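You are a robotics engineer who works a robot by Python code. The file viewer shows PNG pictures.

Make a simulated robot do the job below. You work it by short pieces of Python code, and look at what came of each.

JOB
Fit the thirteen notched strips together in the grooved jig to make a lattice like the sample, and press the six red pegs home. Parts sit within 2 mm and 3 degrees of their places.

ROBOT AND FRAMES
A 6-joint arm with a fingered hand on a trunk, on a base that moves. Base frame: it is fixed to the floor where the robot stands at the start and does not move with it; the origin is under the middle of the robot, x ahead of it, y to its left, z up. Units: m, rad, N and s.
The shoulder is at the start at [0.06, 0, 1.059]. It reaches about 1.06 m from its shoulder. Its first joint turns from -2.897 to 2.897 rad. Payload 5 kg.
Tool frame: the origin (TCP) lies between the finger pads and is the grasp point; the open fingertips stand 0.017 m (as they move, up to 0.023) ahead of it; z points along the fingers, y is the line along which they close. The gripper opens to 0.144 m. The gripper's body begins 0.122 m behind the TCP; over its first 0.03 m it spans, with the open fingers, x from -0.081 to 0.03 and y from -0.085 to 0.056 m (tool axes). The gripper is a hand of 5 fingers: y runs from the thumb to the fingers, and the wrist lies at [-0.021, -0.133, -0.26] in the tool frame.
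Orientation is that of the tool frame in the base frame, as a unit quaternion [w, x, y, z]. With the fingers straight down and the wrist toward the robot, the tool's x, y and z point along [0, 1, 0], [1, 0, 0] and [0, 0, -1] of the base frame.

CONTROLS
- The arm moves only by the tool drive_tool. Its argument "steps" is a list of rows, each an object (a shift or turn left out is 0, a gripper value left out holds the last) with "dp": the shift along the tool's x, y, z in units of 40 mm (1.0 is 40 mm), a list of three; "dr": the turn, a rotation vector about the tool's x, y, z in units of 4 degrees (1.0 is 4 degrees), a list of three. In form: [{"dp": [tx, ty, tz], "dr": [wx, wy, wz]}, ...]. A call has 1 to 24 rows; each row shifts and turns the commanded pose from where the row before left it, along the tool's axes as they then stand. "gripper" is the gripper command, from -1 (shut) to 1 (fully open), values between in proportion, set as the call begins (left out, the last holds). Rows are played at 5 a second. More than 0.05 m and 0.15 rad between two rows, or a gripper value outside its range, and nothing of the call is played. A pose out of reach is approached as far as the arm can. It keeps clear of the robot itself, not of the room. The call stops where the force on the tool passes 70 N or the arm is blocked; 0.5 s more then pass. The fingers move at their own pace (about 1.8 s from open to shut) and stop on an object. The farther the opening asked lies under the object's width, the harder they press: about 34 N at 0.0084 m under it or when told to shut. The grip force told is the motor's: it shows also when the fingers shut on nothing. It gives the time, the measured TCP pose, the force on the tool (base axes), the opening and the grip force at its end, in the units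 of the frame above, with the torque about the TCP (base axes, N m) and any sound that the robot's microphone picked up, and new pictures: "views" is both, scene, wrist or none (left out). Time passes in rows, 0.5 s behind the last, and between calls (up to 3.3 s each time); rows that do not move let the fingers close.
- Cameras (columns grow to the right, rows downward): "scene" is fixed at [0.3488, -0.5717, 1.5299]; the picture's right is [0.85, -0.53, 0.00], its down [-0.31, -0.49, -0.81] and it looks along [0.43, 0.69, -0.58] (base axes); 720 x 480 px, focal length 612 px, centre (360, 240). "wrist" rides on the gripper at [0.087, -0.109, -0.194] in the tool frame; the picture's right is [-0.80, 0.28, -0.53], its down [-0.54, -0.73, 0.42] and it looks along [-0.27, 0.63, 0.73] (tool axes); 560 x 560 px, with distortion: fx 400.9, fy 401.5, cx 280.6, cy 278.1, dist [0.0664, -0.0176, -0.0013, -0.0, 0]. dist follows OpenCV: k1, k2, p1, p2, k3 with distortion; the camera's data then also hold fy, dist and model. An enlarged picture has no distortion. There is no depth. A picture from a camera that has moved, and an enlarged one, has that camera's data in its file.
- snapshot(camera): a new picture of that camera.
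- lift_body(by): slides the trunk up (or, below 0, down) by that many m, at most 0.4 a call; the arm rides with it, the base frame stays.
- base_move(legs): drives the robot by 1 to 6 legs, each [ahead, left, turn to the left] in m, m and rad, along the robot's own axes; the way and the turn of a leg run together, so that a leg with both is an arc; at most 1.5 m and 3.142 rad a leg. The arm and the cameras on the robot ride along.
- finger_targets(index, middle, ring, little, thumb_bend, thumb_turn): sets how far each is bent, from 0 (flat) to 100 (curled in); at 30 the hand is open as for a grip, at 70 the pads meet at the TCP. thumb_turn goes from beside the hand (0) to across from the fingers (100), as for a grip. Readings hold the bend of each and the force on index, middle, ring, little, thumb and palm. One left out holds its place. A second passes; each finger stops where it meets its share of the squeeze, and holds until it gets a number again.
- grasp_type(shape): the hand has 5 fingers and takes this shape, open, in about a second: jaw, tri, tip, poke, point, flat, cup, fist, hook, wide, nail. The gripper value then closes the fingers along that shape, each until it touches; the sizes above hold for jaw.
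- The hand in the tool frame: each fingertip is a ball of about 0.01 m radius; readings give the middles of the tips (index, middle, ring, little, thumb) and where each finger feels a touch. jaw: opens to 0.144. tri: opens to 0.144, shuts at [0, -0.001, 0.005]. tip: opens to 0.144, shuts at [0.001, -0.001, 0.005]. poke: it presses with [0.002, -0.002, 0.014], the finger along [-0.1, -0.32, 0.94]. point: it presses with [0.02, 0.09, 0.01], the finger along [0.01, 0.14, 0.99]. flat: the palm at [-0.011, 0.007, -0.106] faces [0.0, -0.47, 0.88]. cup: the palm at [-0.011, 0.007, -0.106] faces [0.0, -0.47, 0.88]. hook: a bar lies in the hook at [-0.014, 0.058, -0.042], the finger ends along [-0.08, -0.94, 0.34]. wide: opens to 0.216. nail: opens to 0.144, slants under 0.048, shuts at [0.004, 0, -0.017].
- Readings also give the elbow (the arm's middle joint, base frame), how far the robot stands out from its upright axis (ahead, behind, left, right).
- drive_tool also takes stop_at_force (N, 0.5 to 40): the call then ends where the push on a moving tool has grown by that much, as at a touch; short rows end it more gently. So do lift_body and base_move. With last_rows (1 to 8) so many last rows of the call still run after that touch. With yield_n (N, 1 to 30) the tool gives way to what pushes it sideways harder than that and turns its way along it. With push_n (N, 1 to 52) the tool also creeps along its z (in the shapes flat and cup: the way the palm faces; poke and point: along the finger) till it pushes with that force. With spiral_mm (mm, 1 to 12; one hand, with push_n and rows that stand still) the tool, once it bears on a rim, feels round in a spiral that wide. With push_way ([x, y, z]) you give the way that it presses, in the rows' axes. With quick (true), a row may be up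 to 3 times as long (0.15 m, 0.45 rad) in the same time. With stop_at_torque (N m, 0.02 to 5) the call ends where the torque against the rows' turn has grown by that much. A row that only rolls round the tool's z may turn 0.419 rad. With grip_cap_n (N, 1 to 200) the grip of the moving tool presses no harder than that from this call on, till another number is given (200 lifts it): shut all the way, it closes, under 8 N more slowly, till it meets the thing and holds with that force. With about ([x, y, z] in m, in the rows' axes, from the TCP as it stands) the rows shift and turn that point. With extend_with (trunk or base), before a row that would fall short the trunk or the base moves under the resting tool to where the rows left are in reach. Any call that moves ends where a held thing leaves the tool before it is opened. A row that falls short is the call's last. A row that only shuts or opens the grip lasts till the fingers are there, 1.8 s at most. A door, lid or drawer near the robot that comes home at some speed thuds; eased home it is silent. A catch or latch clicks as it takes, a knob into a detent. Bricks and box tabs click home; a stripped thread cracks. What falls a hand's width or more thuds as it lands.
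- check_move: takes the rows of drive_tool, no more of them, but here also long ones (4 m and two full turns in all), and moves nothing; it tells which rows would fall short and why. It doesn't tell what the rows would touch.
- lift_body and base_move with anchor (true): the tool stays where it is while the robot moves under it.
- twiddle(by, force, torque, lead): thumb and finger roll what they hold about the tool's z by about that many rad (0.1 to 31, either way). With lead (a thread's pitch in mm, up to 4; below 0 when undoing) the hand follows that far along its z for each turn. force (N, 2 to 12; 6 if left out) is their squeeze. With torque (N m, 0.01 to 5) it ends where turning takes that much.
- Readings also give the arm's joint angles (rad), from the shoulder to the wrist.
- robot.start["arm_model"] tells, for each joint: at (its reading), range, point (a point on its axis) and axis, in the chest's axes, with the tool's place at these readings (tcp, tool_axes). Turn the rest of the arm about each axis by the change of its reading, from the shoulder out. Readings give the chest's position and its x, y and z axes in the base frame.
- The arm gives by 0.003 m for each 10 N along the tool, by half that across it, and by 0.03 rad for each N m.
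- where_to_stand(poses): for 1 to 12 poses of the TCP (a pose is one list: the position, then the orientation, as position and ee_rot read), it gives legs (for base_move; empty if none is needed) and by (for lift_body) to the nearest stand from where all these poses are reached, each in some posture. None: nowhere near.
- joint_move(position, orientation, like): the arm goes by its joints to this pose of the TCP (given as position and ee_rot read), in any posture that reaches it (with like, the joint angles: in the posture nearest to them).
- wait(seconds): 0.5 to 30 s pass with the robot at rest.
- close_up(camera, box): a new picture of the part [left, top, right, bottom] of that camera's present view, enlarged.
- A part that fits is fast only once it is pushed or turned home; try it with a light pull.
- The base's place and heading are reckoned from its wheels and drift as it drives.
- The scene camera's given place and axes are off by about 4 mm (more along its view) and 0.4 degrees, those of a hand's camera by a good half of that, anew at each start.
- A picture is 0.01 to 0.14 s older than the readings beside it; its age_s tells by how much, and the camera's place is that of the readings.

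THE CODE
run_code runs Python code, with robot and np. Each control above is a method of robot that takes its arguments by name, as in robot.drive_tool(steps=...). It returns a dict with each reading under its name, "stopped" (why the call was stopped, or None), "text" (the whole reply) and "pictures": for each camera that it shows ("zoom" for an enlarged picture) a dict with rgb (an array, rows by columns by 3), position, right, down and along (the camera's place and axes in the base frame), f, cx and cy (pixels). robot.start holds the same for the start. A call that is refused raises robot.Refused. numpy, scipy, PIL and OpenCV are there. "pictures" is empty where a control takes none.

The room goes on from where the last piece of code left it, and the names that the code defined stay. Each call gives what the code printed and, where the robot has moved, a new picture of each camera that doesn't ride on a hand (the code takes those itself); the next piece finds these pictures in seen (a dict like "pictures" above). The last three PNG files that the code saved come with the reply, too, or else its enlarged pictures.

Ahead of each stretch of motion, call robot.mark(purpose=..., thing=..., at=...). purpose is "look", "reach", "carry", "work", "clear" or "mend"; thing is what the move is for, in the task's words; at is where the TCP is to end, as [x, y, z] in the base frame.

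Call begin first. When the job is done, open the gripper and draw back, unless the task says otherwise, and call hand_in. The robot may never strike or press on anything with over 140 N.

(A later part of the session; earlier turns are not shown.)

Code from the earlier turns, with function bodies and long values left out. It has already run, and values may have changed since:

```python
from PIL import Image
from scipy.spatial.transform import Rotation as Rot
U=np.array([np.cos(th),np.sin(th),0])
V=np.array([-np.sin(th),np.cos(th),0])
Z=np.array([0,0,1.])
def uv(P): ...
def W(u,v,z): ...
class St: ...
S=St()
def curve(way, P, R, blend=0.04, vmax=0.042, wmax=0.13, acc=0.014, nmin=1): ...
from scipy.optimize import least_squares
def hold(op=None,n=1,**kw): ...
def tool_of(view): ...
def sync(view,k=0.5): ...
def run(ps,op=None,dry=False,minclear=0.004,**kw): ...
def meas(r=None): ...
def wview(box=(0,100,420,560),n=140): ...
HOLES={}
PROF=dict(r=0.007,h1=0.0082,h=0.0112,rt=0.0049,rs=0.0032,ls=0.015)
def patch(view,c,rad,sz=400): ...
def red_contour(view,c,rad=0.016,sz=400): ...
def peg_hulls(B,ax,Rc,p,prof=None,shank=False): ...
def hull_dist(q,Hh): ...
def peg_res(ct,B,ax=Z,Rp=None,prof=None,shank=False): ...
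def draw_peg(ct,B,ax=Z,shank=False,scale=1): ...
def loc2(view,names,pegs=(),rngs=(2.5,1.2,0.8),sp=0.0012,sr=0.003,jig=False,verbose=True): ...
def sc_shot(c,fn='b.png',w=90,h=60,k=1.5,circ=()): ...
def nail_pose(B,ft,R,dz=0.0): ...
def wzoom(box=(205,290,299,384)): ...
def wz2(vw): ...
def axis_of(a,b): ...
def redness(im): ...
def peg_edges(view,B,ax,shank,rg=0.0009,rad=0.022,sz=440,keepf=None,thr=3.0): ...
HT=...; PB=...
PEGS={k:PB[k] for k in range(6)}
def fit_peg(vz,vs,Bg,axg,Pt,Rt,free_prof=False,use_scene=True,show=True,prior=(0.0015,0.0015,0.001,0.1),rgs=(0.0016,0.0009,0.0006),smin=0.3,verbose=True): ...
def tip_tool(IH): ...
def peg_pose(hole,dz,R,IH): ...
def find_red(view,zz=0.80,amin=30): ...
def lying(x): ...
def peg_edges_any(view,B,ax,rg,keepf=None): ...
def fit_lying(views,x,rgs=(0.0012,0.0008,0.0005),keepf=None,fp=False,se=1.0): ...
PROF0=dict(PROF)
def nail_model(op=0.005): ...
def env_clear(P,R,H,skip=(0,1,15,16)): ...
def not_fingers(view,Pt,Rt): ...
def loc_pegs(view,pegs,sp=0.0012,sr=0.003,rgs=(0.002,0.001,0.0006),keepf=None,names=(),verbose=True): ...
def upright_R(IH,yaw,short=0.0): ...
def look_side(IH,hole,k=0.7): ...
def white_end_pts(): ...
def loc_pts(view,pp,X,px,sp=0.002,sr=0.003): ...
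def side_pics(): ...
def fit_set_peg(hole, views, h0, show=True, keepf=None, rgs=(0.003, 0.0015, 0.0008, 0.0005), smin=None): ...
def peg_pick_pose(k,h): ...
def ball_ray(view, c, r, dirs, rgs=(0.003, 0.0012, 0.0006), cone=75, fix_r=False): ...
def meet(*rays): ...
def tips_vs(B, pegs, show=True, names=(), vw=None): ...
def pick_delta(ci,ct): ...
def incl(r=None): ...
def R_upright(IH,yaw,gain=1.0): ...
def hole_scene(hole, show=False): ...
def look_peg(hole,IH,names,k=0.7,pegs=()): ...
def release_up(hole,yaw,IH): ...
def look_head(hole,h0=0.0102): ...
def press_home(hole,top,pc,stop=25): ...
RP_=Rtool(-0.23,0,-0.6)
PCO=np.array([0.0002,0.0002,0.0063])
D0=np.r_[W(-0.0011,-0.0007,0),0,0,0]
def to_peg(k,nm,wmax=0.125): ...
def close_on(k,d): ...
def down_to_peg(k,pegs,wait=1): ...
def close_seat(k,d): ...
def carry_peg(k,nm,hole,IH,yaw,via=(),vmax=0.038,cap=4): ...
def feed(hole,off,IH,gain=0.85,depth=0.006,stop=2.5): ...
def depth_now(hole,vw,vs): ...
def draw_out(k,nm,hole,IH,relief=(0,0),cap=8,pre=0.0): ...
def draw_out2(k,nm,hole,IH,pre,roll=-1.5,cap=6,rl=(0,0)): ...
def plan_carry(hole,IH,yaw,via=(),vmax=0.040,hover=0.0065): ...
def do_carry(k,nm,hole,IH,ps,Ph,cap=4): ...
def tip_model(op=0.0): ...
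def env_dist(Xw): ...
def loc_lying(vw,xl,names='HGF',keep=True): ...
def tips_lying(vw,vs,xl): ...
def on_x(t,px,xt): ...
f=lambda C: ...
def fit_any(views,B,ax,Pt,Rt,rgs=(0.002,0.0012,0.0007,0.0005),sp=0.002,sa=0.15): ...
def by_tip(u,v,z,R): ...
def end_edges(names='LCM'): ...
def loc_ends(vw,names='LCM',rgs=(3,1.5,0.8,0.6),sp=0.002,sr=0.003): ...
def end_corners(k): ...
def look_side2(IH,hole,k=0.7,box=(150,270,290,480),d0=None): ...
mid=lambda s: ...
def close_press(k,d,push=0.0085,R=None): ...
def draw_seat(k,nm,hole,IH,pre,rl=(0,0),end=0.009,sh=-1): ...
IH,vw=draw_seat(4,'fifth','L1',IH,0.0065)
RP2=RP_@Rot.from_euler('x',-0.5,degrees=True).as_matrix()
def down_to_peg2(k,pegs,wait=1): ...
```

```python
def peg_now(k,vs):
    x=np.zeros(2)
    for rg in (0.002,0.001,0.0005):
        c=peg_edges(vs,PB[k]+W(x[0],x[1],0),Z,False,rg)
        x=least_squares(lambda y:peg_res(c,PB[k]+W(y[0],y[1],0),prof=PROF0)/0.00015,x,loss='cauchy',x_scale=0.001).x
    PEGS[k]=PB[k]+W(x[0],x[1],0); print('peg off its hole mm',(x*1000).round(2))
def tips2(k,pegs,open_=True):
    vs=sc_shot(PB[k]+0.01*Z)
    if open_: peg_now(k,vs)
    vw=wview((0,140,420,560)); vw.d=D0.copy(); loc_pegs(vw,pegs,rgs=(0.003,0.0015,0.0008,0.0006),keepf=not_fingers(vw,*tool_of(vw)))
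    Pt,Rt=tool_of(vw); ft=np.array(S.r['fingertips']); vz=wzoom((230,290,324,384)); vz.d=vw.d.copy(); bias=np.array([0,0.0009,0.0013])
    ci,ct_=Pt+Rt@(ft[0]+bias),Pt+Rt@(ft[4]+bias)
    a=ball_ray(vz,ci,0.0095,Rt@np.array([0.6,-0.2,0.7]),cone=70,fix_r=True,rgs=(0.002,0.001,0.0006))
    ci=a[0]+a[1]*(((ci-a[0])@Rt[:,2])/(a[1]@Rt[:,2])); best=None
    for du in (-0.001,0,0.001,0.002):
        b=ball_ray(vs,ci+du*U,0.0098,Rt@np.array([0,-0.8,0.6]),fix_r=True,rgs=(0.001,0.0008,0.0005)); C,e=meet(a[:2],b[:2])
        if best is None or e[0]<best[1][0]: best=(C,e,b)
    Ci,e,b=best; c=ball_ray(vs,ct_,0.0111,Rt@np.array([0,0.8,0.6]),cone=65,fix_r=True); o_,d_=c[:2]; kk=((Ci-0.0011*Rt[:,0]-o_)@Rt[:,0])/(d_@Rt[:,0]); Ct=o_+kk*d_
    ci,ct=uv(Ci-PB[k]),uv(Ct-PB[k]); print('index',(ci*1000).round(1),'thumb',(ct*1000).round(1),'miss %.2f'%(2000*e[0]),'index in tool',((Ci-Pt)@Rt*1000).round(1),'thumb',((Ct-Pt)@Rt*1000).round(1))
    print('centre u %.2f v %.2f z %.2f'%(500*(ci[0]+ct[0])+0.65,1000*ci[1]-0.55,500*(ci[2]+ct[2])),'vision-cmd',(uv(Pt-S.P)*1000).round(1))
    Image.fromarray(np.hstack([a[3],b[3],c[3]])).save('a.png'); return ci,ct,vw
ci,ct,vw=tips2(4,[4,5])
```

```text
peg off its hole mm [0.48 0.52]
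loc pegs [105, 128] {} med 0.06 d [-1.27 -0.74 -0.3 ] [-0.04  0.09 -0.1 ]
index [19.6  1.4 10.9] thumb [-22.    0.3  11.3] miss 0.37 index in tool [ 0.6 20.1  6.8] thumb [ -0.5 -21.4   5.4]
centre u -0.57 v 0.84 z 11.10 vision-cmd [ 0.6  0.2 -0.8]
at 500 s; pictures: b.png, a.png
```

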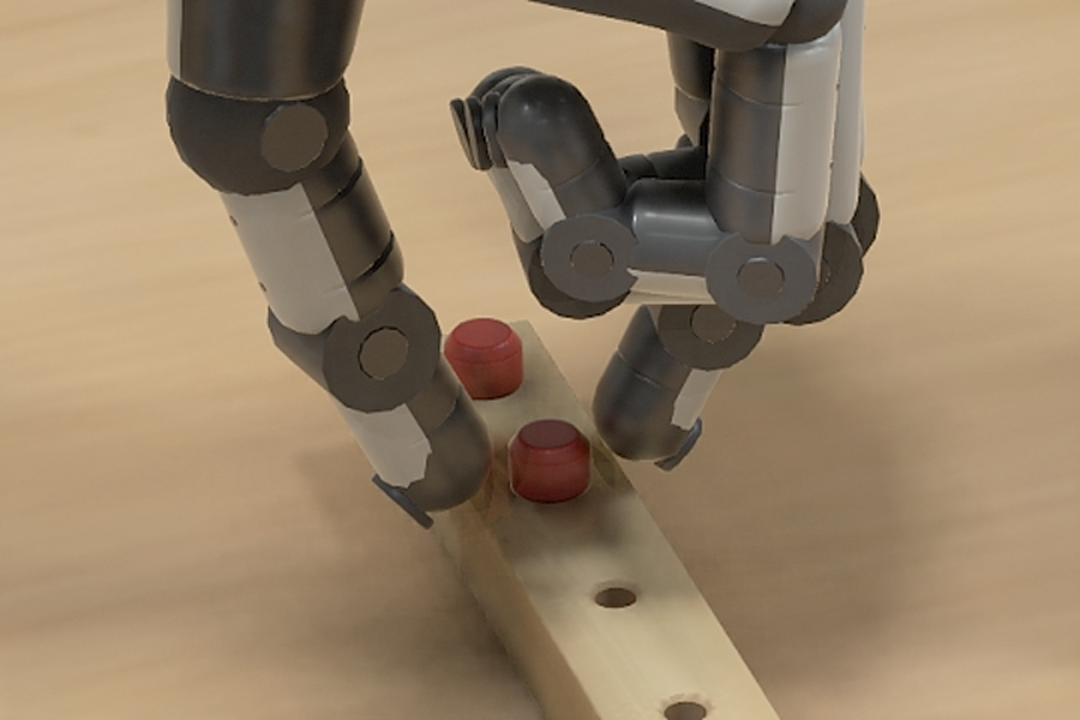

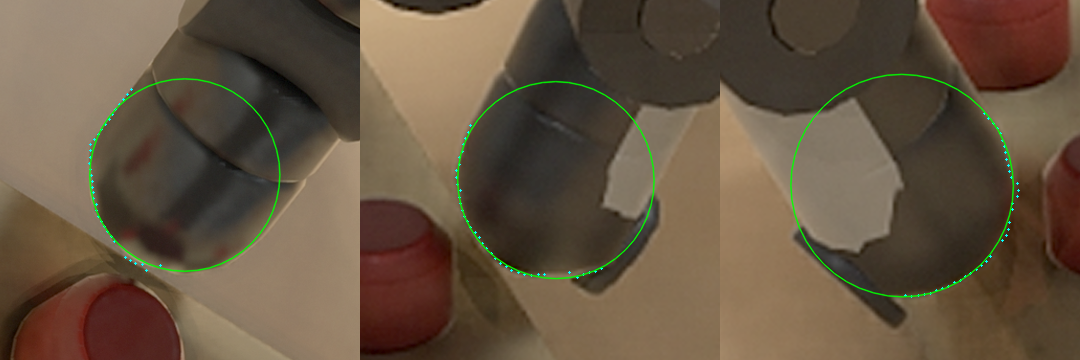

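```python
sync(vw,0.3)
Pg=S.P+W(-0.0005,-0.0004,-0.0007); R=S.R
ps=[(Pg,R)]*4+[(Pg-0.0095*j/4*Z,R) for j in range(1,5)]
r=run(ps,op=0.0); print(r.get('touch'),r['finger forces'],r['fingertips'][0],r['fingertips'][4],incl())
r=hold(None,n=2,grip_cap_n=14); print(r.get('touch'),r['finger forces'],r['fingertips'][0],r['fingertips'][4],incl())
ci,ct,vw=tips2(4,[5],open_=False); Pt,Rt=tool_of(vw); IH=((PB[4]-Pt)@Rt,Z@Rt)
```

```text
vision-cmd mm [ 0.58  0.23 -0.85] deg [-0.05 -0.08  0.22]
8 rows {'q': array([-0.28,  0.45,  1.58, -0.73,  0.66,  0.71]), 'err': 0.0, 'q5': 0.66, 'lim': 0.98, 'step': 0.01} sample 0.1513 every row is in reach
t 502.4 uvz [0.7941 0.625  0.832 ] err mm [0.7 1.1 8.9] rot err deg [ 0.18 -0.41  0.14] F [-1.7 -1.4 13.1] T [-0.03  0.03 -0.01] open 0.0084 grip 5.8 stop None []
[[0.001, 0.0089, 0.0088], None, None, None, [0.0013, -0.0082, 0.0073]] [9.8, 0.0, 0.0, 0.1, 10.0, 0.0] [0.0012, 0.0137, 0.0058] [-0.0002, -0.0161, 0.0035] [(32.0, -2.0, 5.7), (26.0, 11.0, 8.9)]
t 503.2 uvz [0.7941 0.625  0.8319] err mm [0.7 1.1 8.8] rot err deg [ 0.11 -0.5   0.14] F [-1.7 -3.  13.7] T [-0.01 -0.01 -0.01] open 0.0091 grip 14.2 stop None []
[[-0.0001, 0.0088, 0.0091], None, None, None, [0.0002, -0.008, 0.0072]] [16.3, 0.0, 0.1, 0.0, 17.5, 0.0] [0.0012, 0.0137, 0.0058] [0.0005, -0.0159, 0.0044] [(34.0, -15.0, 6.0), (20.0, -2.0, 8.4)]
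loc pegs [131] {} med 0.04 d [-0.46 -0.79 -0.18] [-0.04  0.04 -0.04]
index [16.2  1.4  7.6] thumb [-15.4   0.4  10.1] miss 0.79 index in tool [ 1.1 16.5  7.8] thumb [ -0.  -15.1   4.4]
centre u 1.07 v 0.87 z 8.84 vision-cmd [1.2 0.1 7.3]
at 503 s; pictures: scene, b.png, a.png
```

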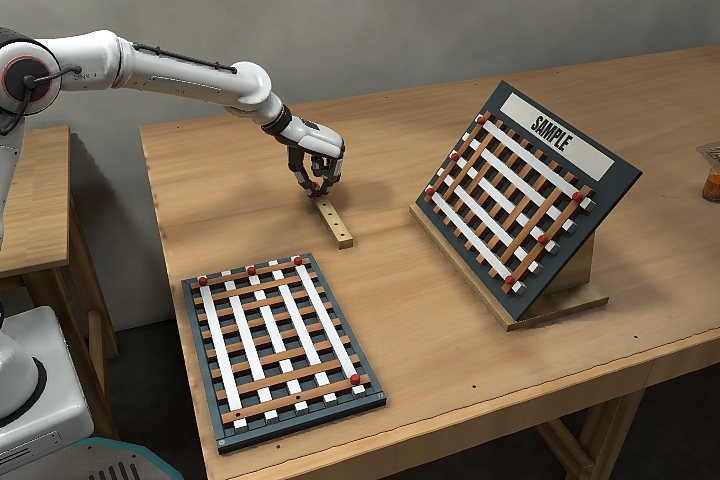

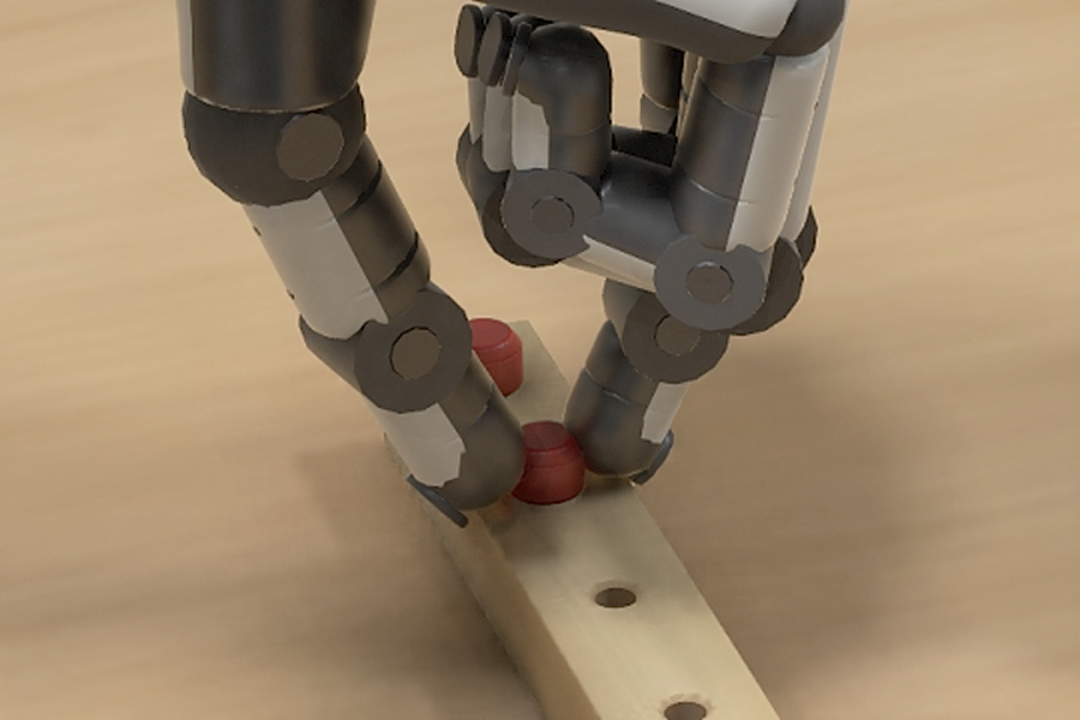

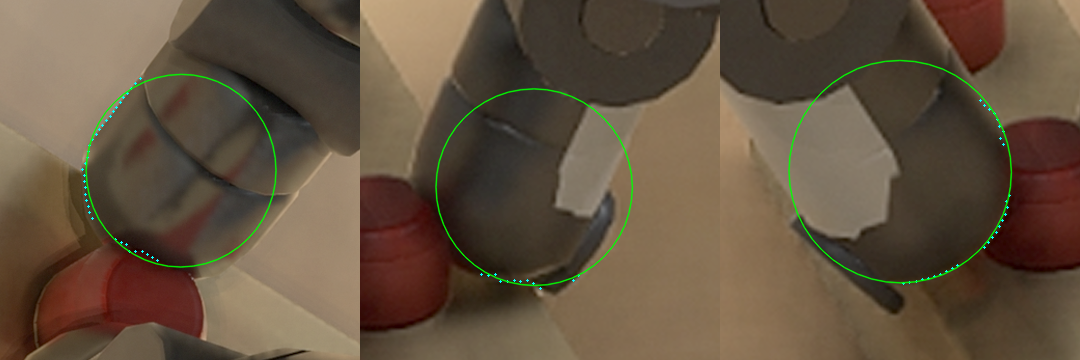

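```python
Ps=S.P.copy(); pre=0.008
ps=[(Ps+dz*Z+W(0.0003,0,0)*min(1,dz/pre),S.R) for dz in (0.6*pre,pre+0.002,pre+0.007,pre+0.0105)]
robot.mark(purpose='carry',thing='the fifth red peg',at=[float(c) for c in W(*HOLES['L1'])+0.020*Z])
r=run(ps); print(r.get('touch'),r['finger forces'],r['fingertips'][0],r['fingertips'][4],incl())
def look_held(k,IH,pegs):
    vw=wview((0,140,420,560)); vw.d=D0.copy()
    if pegs: loc_pegs(vw,pegs)
    Pt,Rt=tool_of(vw); print('vision-cmd',(uv(Pt-S.P)*1000).round(1)); vz=wz2(vw); Bg=Pt+Rt@IH[0]; vs=sc_shot(Bg)
    B,ax=fit_peg(vz,vs,Bg,Rt@IH[1],Pt,Rt,smin=-2,rgs=(0.003,0.0015,0.0008,0.0005),prior=(0.002,0.002,0.002,0.15)); print('tip from its holder hole mm',(uv(B-ax*PROF['ls']-PB[k])*1000).round(1))
    return ((B-Pt)@Rt,ax@Rt),vw
if not r['stopped']: IH,vw=look_held(4,IH,[5])
else: vs=sc_shot(PB[4]+0.01*Z)
```

```text
4 rows {'q': array([-0.28,  0.44,  1.55, -0.71,  0.7 ,  0.66]), 'err': 0.0, 'q5': 0.67, 'lim': 0.99, 'step': 0.01} sample 0.1528 every row is in reach
t 504.8 uvz [0.7943 0.6242 0.842 ] err mm [0.5 0.3 0.4] rot err deg [ 0.07 -0.17  0.14] F [ 1.4 -0.4  0.7] T [ 0.01 -0.05  0.  ] open 0.0002 grip 13.6 stop stopped in row 4: the held thing left the tool; the commanded pose is now the measured one []
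None [0.0, 0.1, 0.0, 0.0, 0.0, 0.0] [0.0024, 0.0072, 0.0061] [-0.0001, -0.0102, 0.0048] []
at 505 s; pictures: scene, b.png
```

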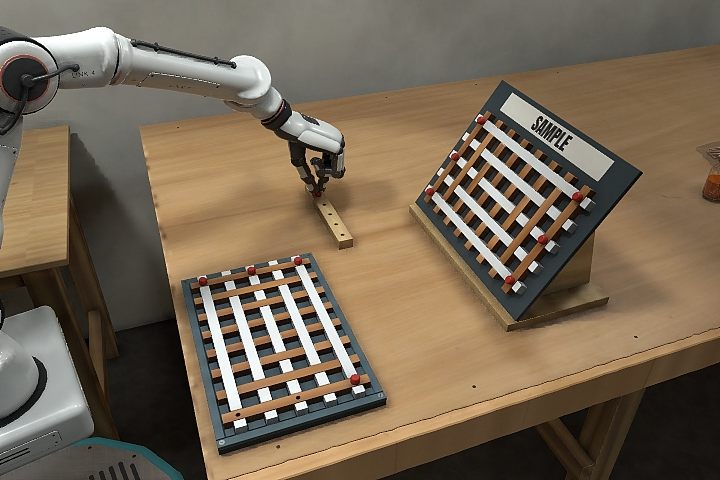

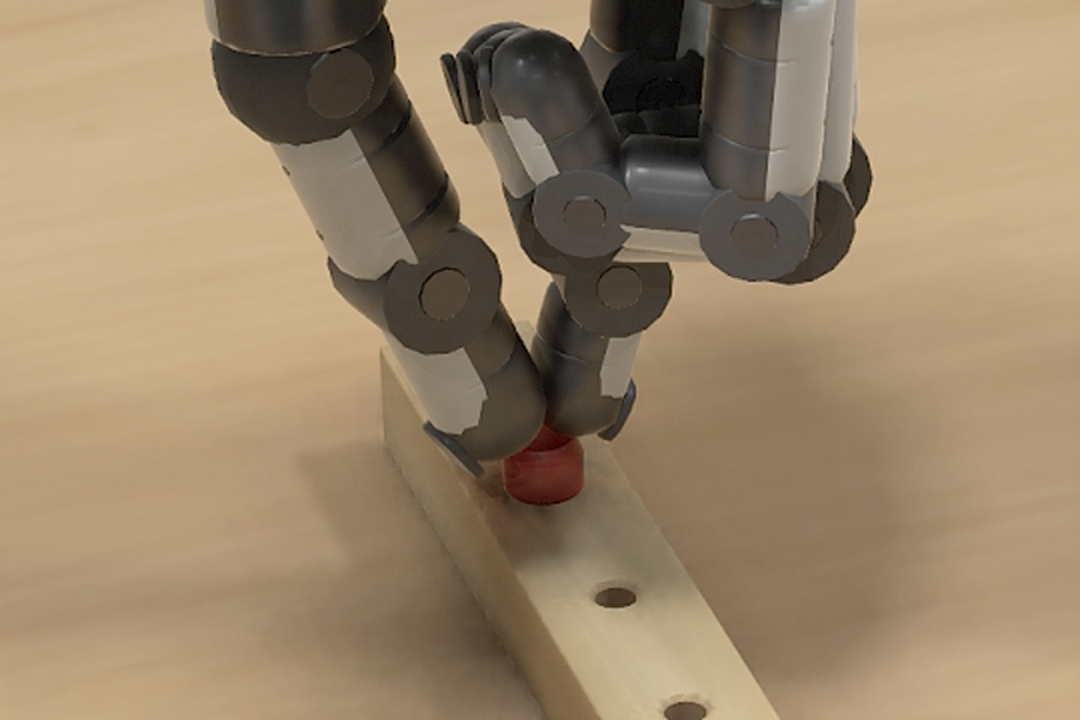

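```python
robot.mark(purpose='mend',thing='the fifth red peg, gripped anew',at=[float(c) for c in PB[4]+0.016*Z])
S.P,S.R=meas(S.r); vw=wview((0,140,420,560)); vw.d=D0.copy(); loc_pegs(vw,[5]); sync(vw,0.8)
def down_to_peg2(k,pegs,wait=1,cap=2):
    Pd=PB[k]+0.0110*Z-RP2@PCO+0.0002*V-0.0007*U
    ps=[(S.P,S.R)]*wait+curve([(Pd+0.6*(S.P-Pd)[2]*Z,RP2),(Pd,RP2)],S.P,S.R,vmax=0.005,acc=0.002,blend=0.003)
    r=run(ps+[ps[-1]],op=0.021,stop_at_force=3,grip_cap_n=cap); print(r.get('touch'),r['fingertips'][0],r['fingertips'][4])
    ci,ct,vw=tips2(k,pegs); sync(vw,0.4); return ci,ct
ci,ct=down_to_peg2(4,[4,5],wait=2)
```

```text
loc pegs [122] {} med 0.04 d [ 0.07 -0.32 -0.12] [-0.   -0.01 -0.01]
vision-cmd mm [-0.65 -0.21 -0.95] deg [-0.04  0.18  0.04]
7 rows {'q': array([-0.28,  0.45,  1.56, -0.72,  0.69,  0.68]), 'err': 0.0, 'q5': 0.69, 'lim': 1.0, 'step': 0.01} sample 0.154 every row is in reach
t 507.3 uvz [0.795  0.6239 0.833 ] err mm [0.9 0.3 0.2] rot err deg [-0.04 -0.21  0.13] F [ 0.  -0.2  0.6] T [-0.    0.02  0.01] open 0.0231 grip 0.2 stop None []
None [0.0011, 0.0199, 0.0045] [-0.0008, -0.0214, 0.0032]
peg off its hole mm [-0.81  0.32]
loc pegs [100, 128] {} med 0.06 d [-0.98 -0.25  1.28] [-0.1   0.01 -0.05]
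index [20.5  0.4 11.1] thumb [-20.3  -0.6  12.6] miss 0.16 index in tool [ 0.6 20.9  6.8] thumb [ -0.5 -19.9   4.4]
centre u 0.73 v -0.11 z 11.86 vision-cmd [ 0.5 -0.1  0.2]
vision-cmd mm [ 0.47 -0.09  0.17] deg [-0.   -0.13  0.12]
at 507 s; pictures: scene, b.png, a.png
```

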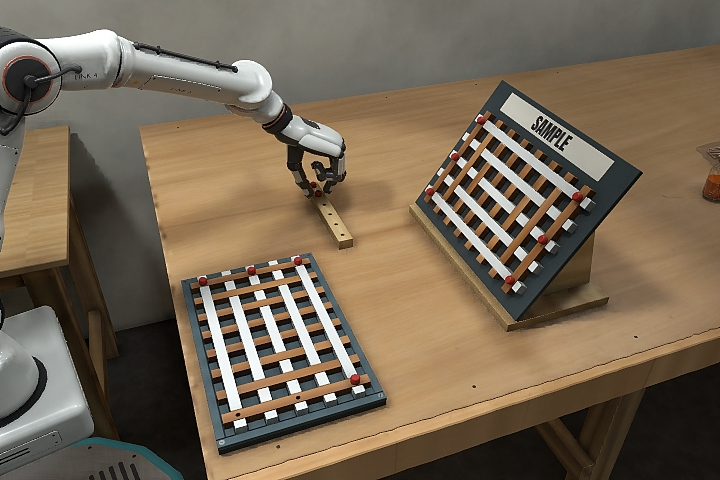

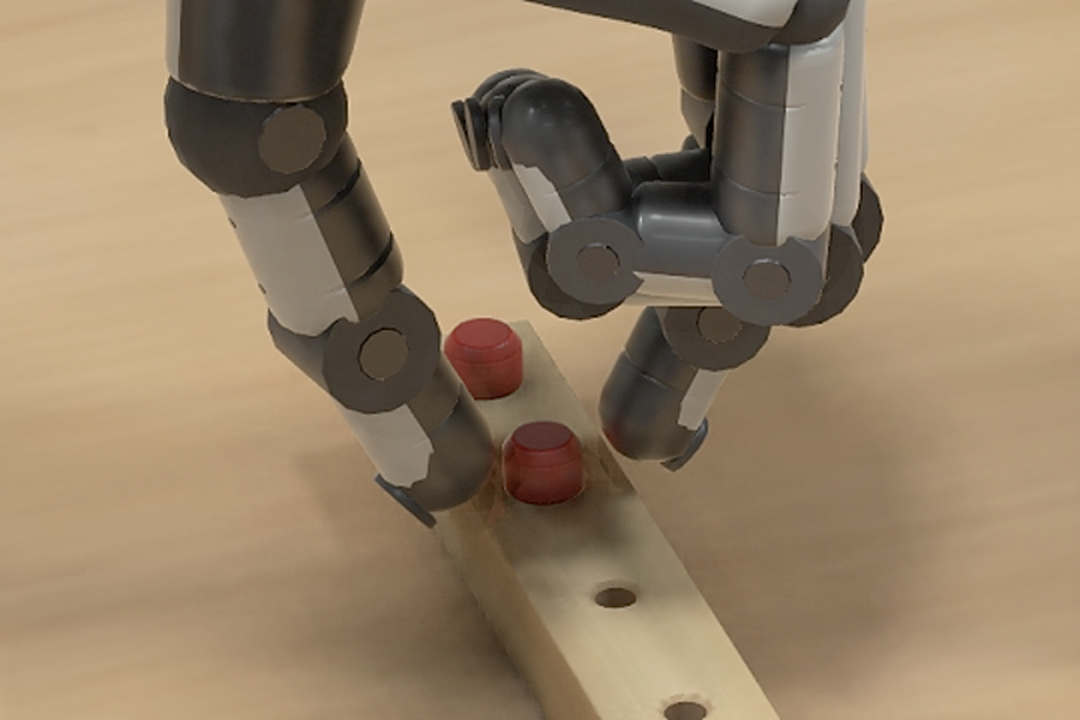

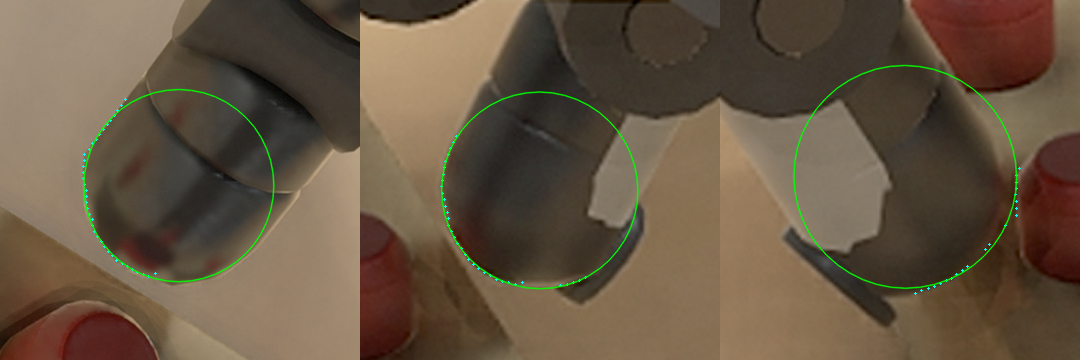

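```python
Pg=S.P+W(-0.0009,0.0003,-0.0007); R=S.R
r=run([(Pg,R)]*4,op=0.0,grip_cap_n=2); print(r.get('touch'),r['finger forces'],r['fingertips'][0],r['fingertips'][4],incl())
if not (r.get('touch') and r['touch'][0] and r['touch'][4]): r=hold(None,n=2); print(r.get('touch'),r['finger forces'],incl())
ps=[(Pg-0.007*j/3*Z,R) for j in range(1,4)]
r=run(ps); print(r.get('touch'),r['finger forces'],r['fingertips'][0],r['fingertips'][4],incl())
ci,ct,vw=tips2(4,[5],open_=False); Pt,Rt=tool_of(vw); IH=((PB[4]-Pt)@Rt,Z@Rt)
vs=sc_shot(PB[4]+0.01*Z); vz=wz2(vw); HOLES['tmp']=uv(PB[4]); Image.open('a.png').save('c.png'); Bs,axs=fit_set_peg('tmp',[vz,vs],0.0,keepf=not_fingers(vz,Pt,Rt),rgs=(0.0015,0.0008,0.0005))
```

```text
4 rows {'q': array([-0.28,  0.44,  1.57, -0.72,  0.69,  0.68]), 'err': 0.0, 'q5': 0.68, 'lim': 1.0, 'step': 0.0} sample 0.1545 every row is in reach
t 508.5 uvz [0.7933 0.6246 0.8327] err mm [-0.   0.7  0.6] rot err deg [-0.03 -0.15  0.08] F [1.5 0.6 0. ] T [ 0.02 -0.02  0.01] open 0.0146 grip 2.1 stop None []
[[0.0005, 0.0067, 0.0066], None, None, None, [0.0014, -0.0072, 0.0076]] [1.9, 0.0, 0.0, 0.1, 1.2, 0.1] [0.001, 0.0161, 0.0053] [0.0002, -0.0174, 0.0044] [(8.0, -3.0, 9.5), (17.0, 7.0, 10.8)]
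3 rows {'q': array([-0.28,  0.45,  1.58, -0.73,  0.67,  0.7 ]), 'err': 0.0, 'q5': 0.67, 'lim': 0.99, 'step': 0.01} sample 0.152 every row is in reach
t 509.4 uvz [0.7948 0.6252 0.8322] err mm [1.5 1.3 7.1] rot err deg [ 0.08 -0.55  0.08] F [-2.  -1.   9.1] T [-0.03 -0.03 -0.01] open 0.0106 grip 1.6 stop None []
[[0.0005, 0.0119, 0.0121], None, None, None, [-0.0001, -0.0092, 0.0077]] [7.3, 0.0, 0.1, 0.1, 5.0, 0.1] [0.0004, 0.0145, 0.0058] [0.0004, -0.0161, 0.0041] [(68.0, 2.0, 6.8), (28.0, -4.0, 7.8)]
loc pegs [132] {} med 0.04 d [-1.1  -1.17 -0.71] [-0.07  0.11 -0.07]
index [15.4  2.   8.9] thumb [-16.8   1.1   9.1] miss 0.74 index in tool [ 1.3 16.5  6.5] thumb [  0.2 -15.7   5.4]
centre u -0.02 v 1.49 z 8.99 vision-cmd [0.5 0.5 5.3]
tmp head above lattice mm -0.12 lean [-1.3  0.4] shift [-0.61  0.48] [47, 86]
at 509 s; pictures: scene, b.png, c.png, a.png
```

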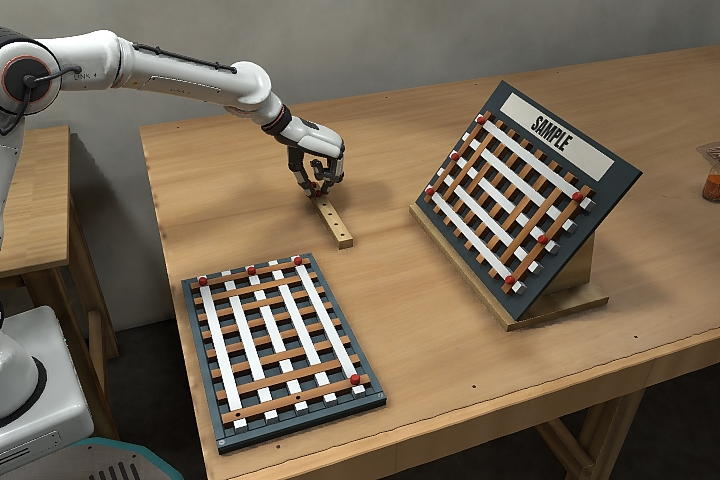

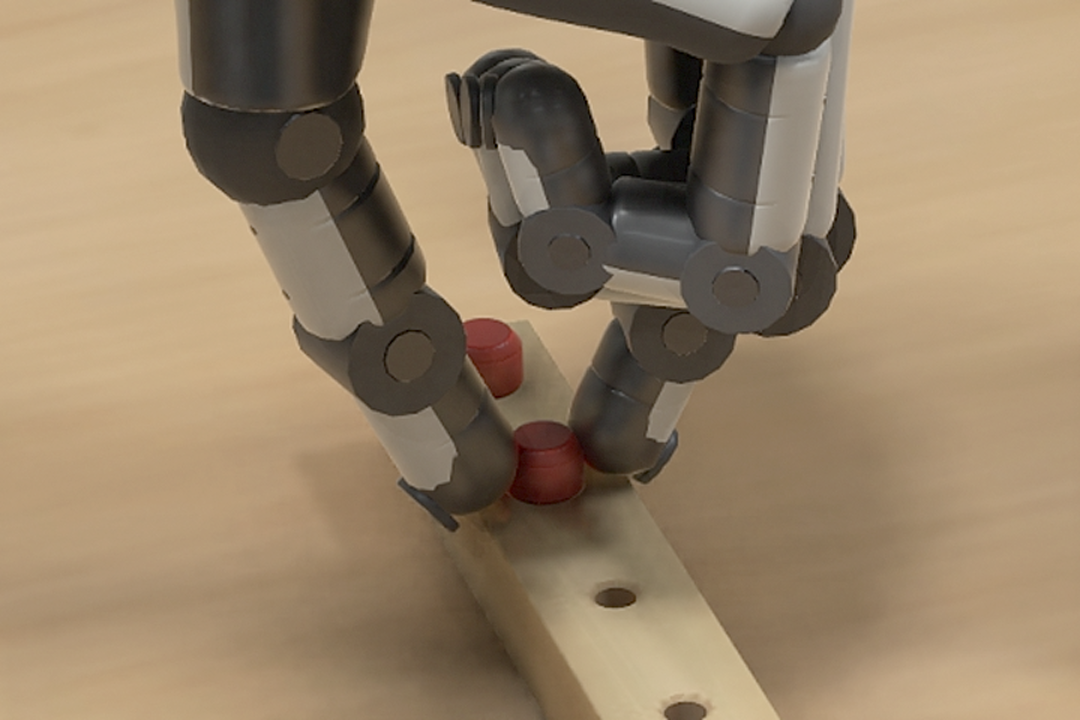

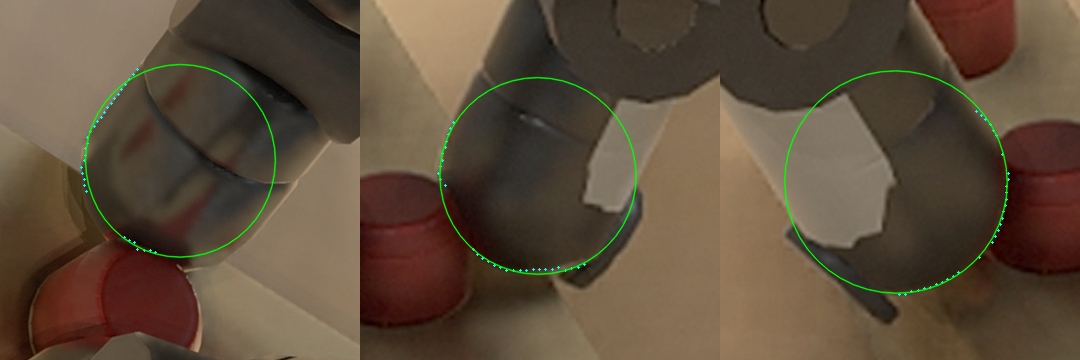

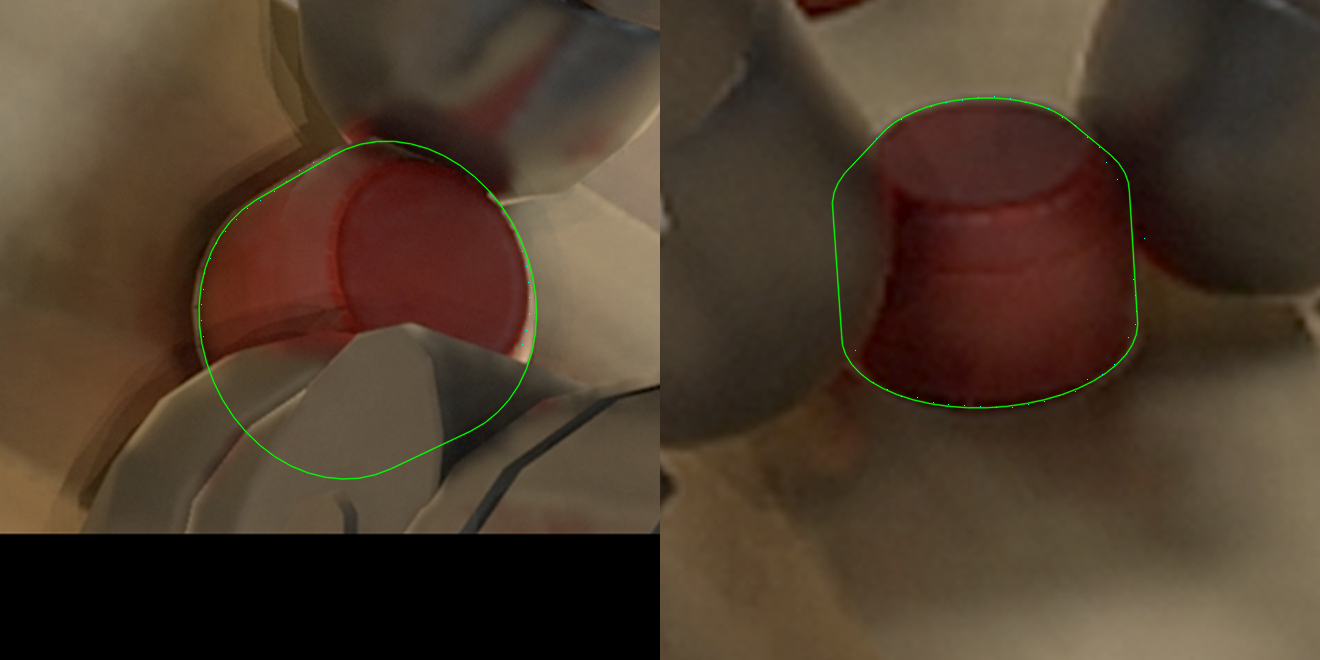

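```python
Ps=S.P.copy(); pre=0.0062; rl=W(0.0010,0.0002,0)
ps=[(Ps,S.R)]*2+[(Ps+dz*Z+rl*min(1,dz/pre),S.R) for dz in (0.5*pre,pre,pre+0.0022,pre+0.0045)]
robot.mark(purpose='carry',thing='the fifth red peg',at=[float(c) for c in W(*HOLES['L1'])+0.020*Z])
r=run(ps,grip_cap_n=5); print(r.get('touch'),r['finger forces'],r['fingertips'][0],r['fingertips'][4],incl())
if not r['stopped']: IH,vw=look_held(4,IH,[5]); print(IH)
else: vs=sc_shot(PB[4]+0.01*Z)
Image.new('RGB',(8,8)).save('c.png')
```

```text
6 rows {'q': array([-0.28,  0.45,  1.56, -0.72,  0.69,  0.68]), 'err': 0.0, 'q5': 0.67, 'lim': 0.99, 'step': 0.01} sample 0.152 every row is in reach
t 510.8 uvz [0.795  0.6246 0.836 ] err mm [0.7 0.4 0.2] rot err deg [ 0.04 -0.07  0.08] F [-0.5  0.3  0.4] T [0.   0.   0.02] open 0.0136 grip 5.2 stop None []
[[0.0011, 0.008, 0.0074], None, None, None, [0.0002, -0.0069, 0.0079]] [3.6, 0.1, 0.0, 0.1, 3.6, 0.0] [0.0008, 0.0148, 0.0042] [0.0004, -0.0161, 0.0041] [(25.0, 3.0, 7.5), (22.0, -1.0, 10.0)]
loc pegs [130] {} med 0.04 d [-1.07 -0.22 -0.74] [ 0.    0.11 -0.03]
vision-cmd [-0.2  0.1 -0.5]
peg base in tool [ 0.07  0.65 15.15] tip in tool [-0.74  1.17 29.12] lean uv deg [-3.3  3.2] n 50 84 med 0.06
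tip from its holder hole mm [ 0.9 -0.2 -9.2]
(array([0.0001, 0.0006, 0.0152]), array([ 0.0577, -0.0373, -0.9976]))
at 511 s; pictures: scene, b.png, a.png, c.png
```

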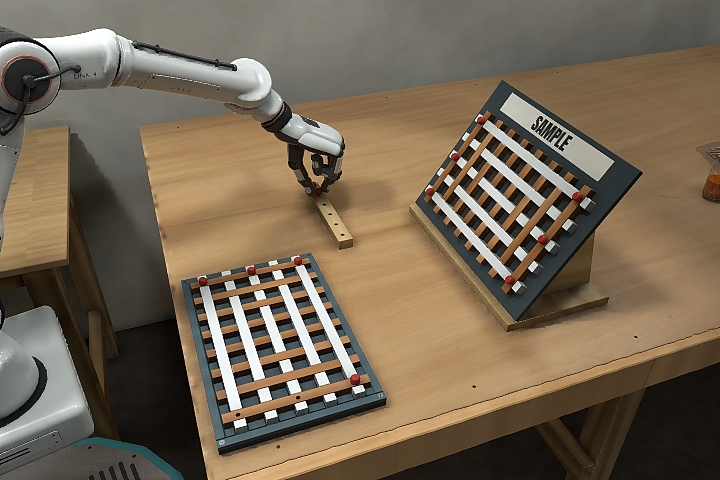

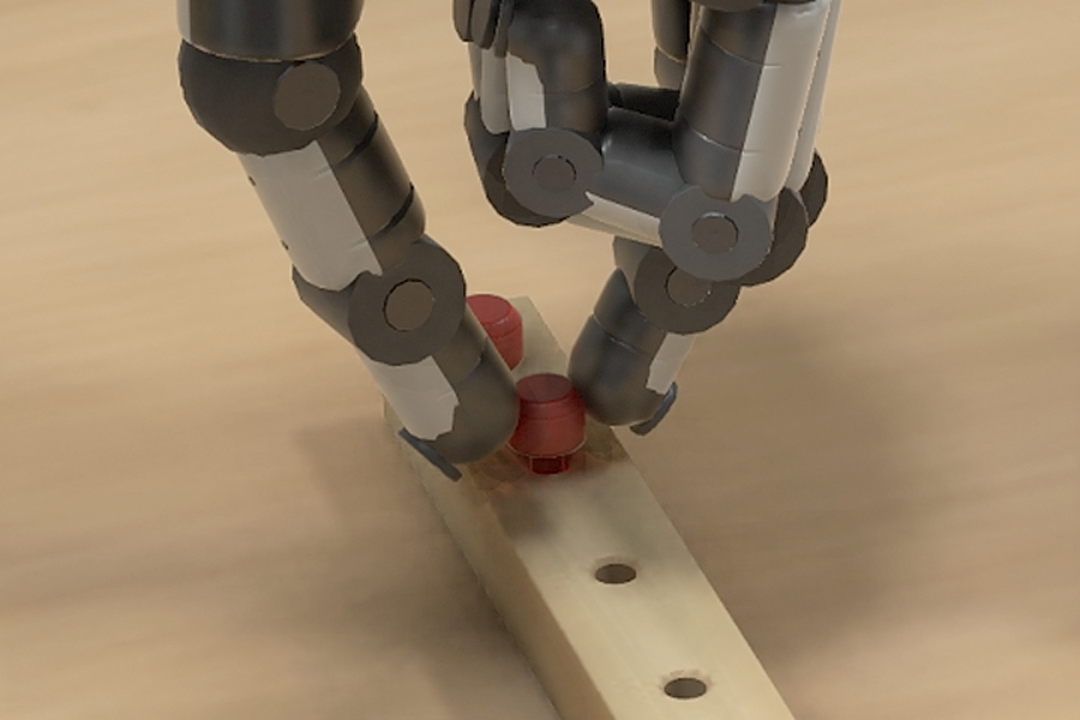

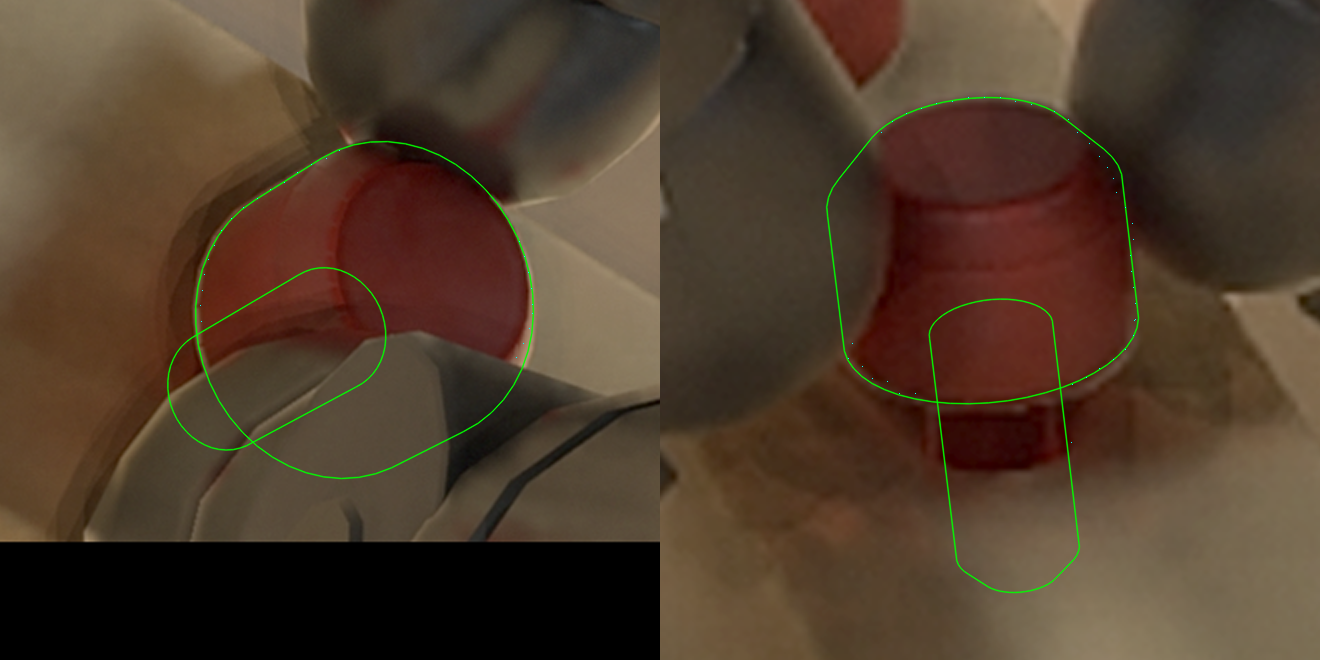

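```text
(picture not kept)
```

```python
def finish_seat(k,IH,lift,end=0.009,sh=-1,pegs=None):
    Ps=S.P.copy()
    rows=[(lift+0.27*(0.0187-lift),0),(lift+0.6*(0.0187-lift),0),(0.0168,0),(0.0189,0.0008),(0.0191,0.006),(0.0172,0.0095),(0.014,0.010),((0.014+end)/2,0.010),(end,0.010)]
    ps=[(Ps+(dz-lift)*Z+sh*s*V,S.R) for dz,s in rows]
    r=run(ps); print(r.get('touch'),r['finger forces'],r['fingertips'][0],r['fingertips'][4],incl())
    if r['stopped']: vs=sc_shot(PB[k]+0.01*Z); return IH,None
    return look_held(k,(IH[0]-np.array([0,0,0.004]),np.array([0,0.01,-1.])),pegs)
IH,vw=finish_seat(4,IH,0.0048,pegs=[5]); print(IH)
```

```text
9 rows {'q': array([-0.26,  0.43,  1.58, -0.7 ,  0.68,  0.65]), 'err': 0.0, 'q5': 0.68, 'lim': 0.99, 'step': 0.01} sample 0.1537 every row is in reach
t 513.0 uvz [0.7955 0.6148 0.8451] err mm [1.2 0.7 5.1] rot err deg [ 0.14 -0.3   0.17] F [-0.2 -0.2  5.6] T [-0.02  0.05  0.  ] open 0.0122 grip 5.2 stop None []
[[0.0004, 0.0074, 0.0062], None, None, None, [0.0014, -0.0068, 0.0061]] [5.2, 0.0, 0.0, 0.0, 6.0, 0.0] [0.0008, 0.0148, 0.0042] [0.0009, -0.0164, 0.0039] [(15.0, -3.0, 7.7), (13.0, 3.0, 9.9)]
loc pegs [123] {} med 0.04 d [ 0.29 -0.38 -0.38] [-0.01 -0.01 -0.01]
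vision-cmd [0.1 0.8 4. ]
peg base in tool [ 0.26  0.87 14.78] tip in tool [-0.31  0.96 28.77] lean uv deg [-1.7  2.3] n 51 122 med 0.08
tip from its holder hole mm [ 1.  -9.  -0.2]
(array([0.0003, 0.0009, 0.0148]), array([ 0.0406, -0.0063, -0.9992]))
at 513 s; pictures: scene, b.png, a.png
```

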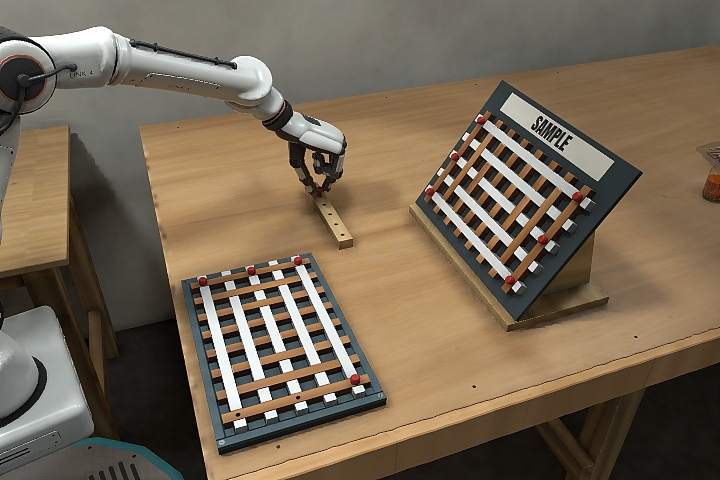

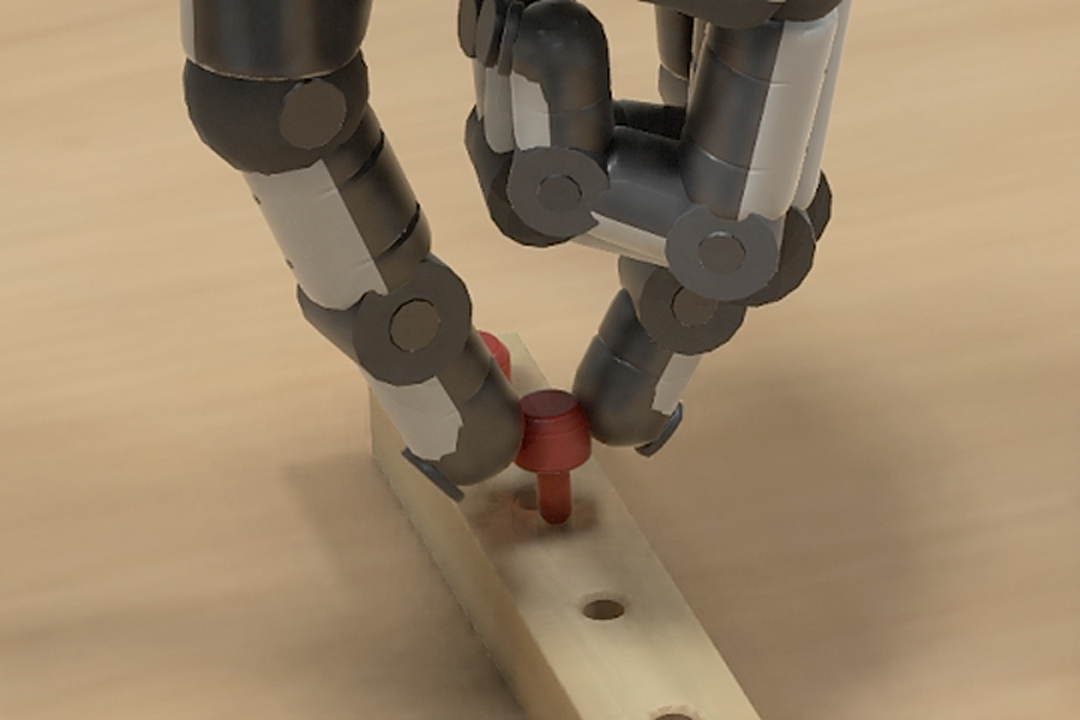

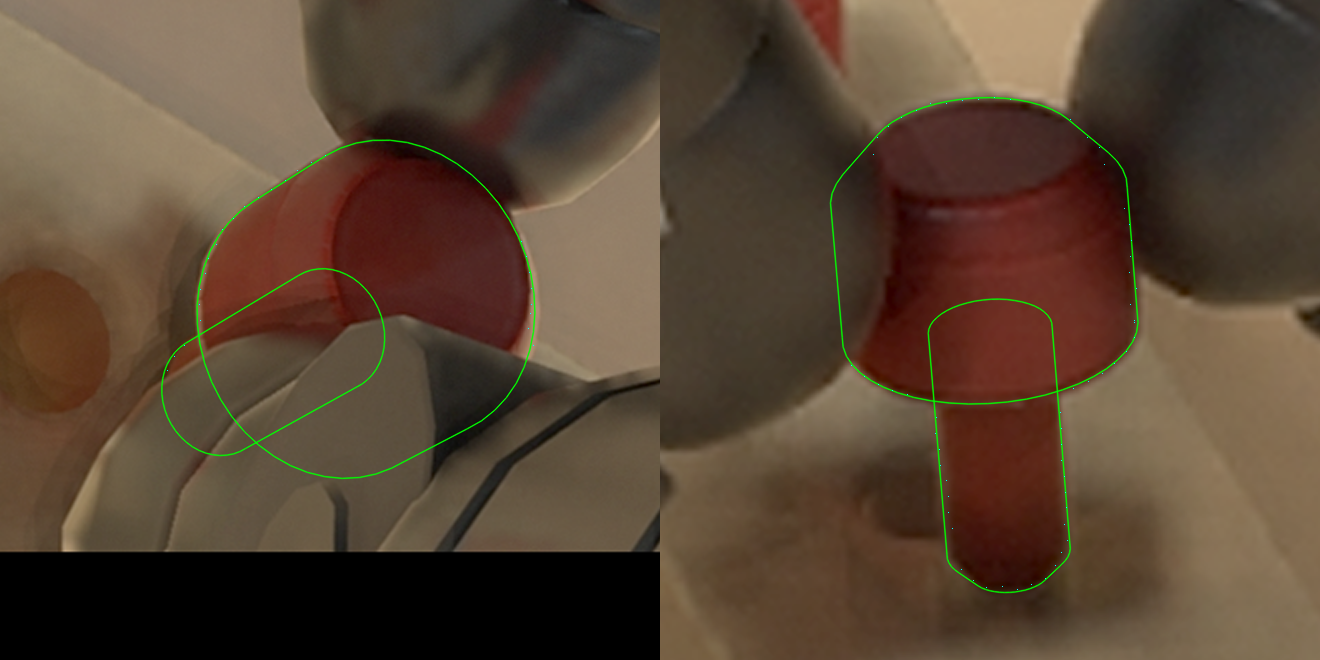

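```python
Ps=S.P.copy(); r=run([(Ps-0.001*j*Z-0.0002*j*U,S.R) for j in (1,2,3)]); print(r.get('touch'),r['finger forces'],r['fingertips'][0],r['fingertips'][4],incl())
IH,vw=look_held(4,(IH[0]-np.array([0,0,0.0015]),IH[1]),[5]); print(IH)
```

```text
3 rows {'q': array([-0.26,  0.43,  1.58, -0.7 ,  0.68,  0.66]), 'err': 0.0, 'q5': 0.68, 'lim': 0.98, 'step': 0.01} sample 0.1529 every row is in reach
t 513.7 uvz [0.7957 0.6137 0.8396] err mm [ 2.  -0.4  2.6] rot err deg [ 0.13 -0.14  0.17] F [-0.   0.2  2.3] T [ 0.05  0.02 -0.02] open 0.0118 grip 4.7 stop None []
[[0.0007, 0.0079, 0.0053], None, None, None, [0.0014, -0.0072, 0.0039]] [4.8, 0.0, 0.1, 0.0, 4.9, 0.0] [0.0008, 0.0148, 0.0042] [0.0009, -0.0164, 0.0039] [(9.0, -1.0, 7.0), (0.0, 3.0, 9.2)]
loc pegs [127] {} med 0.04 d [-0.44  0.46 -0.36] [0.05 0.05 0.01]
vision-cmd [0.4 0.2 1.3]
peg base in tool [0.78 0.78 9.09] tip in tool [ 0.31  0.81 23.08] lean uv deg [-1.4  1.8] n 51 132 med 0.05
tip from its holder hole mm [ 0.4 -9.  -0.2]
(array([0.0008, 0.0008, 0.0091]), array([ 0.0338, -0.0019, -0.9994]))
at 514 s; pictures: scene, b.png, a.png
```

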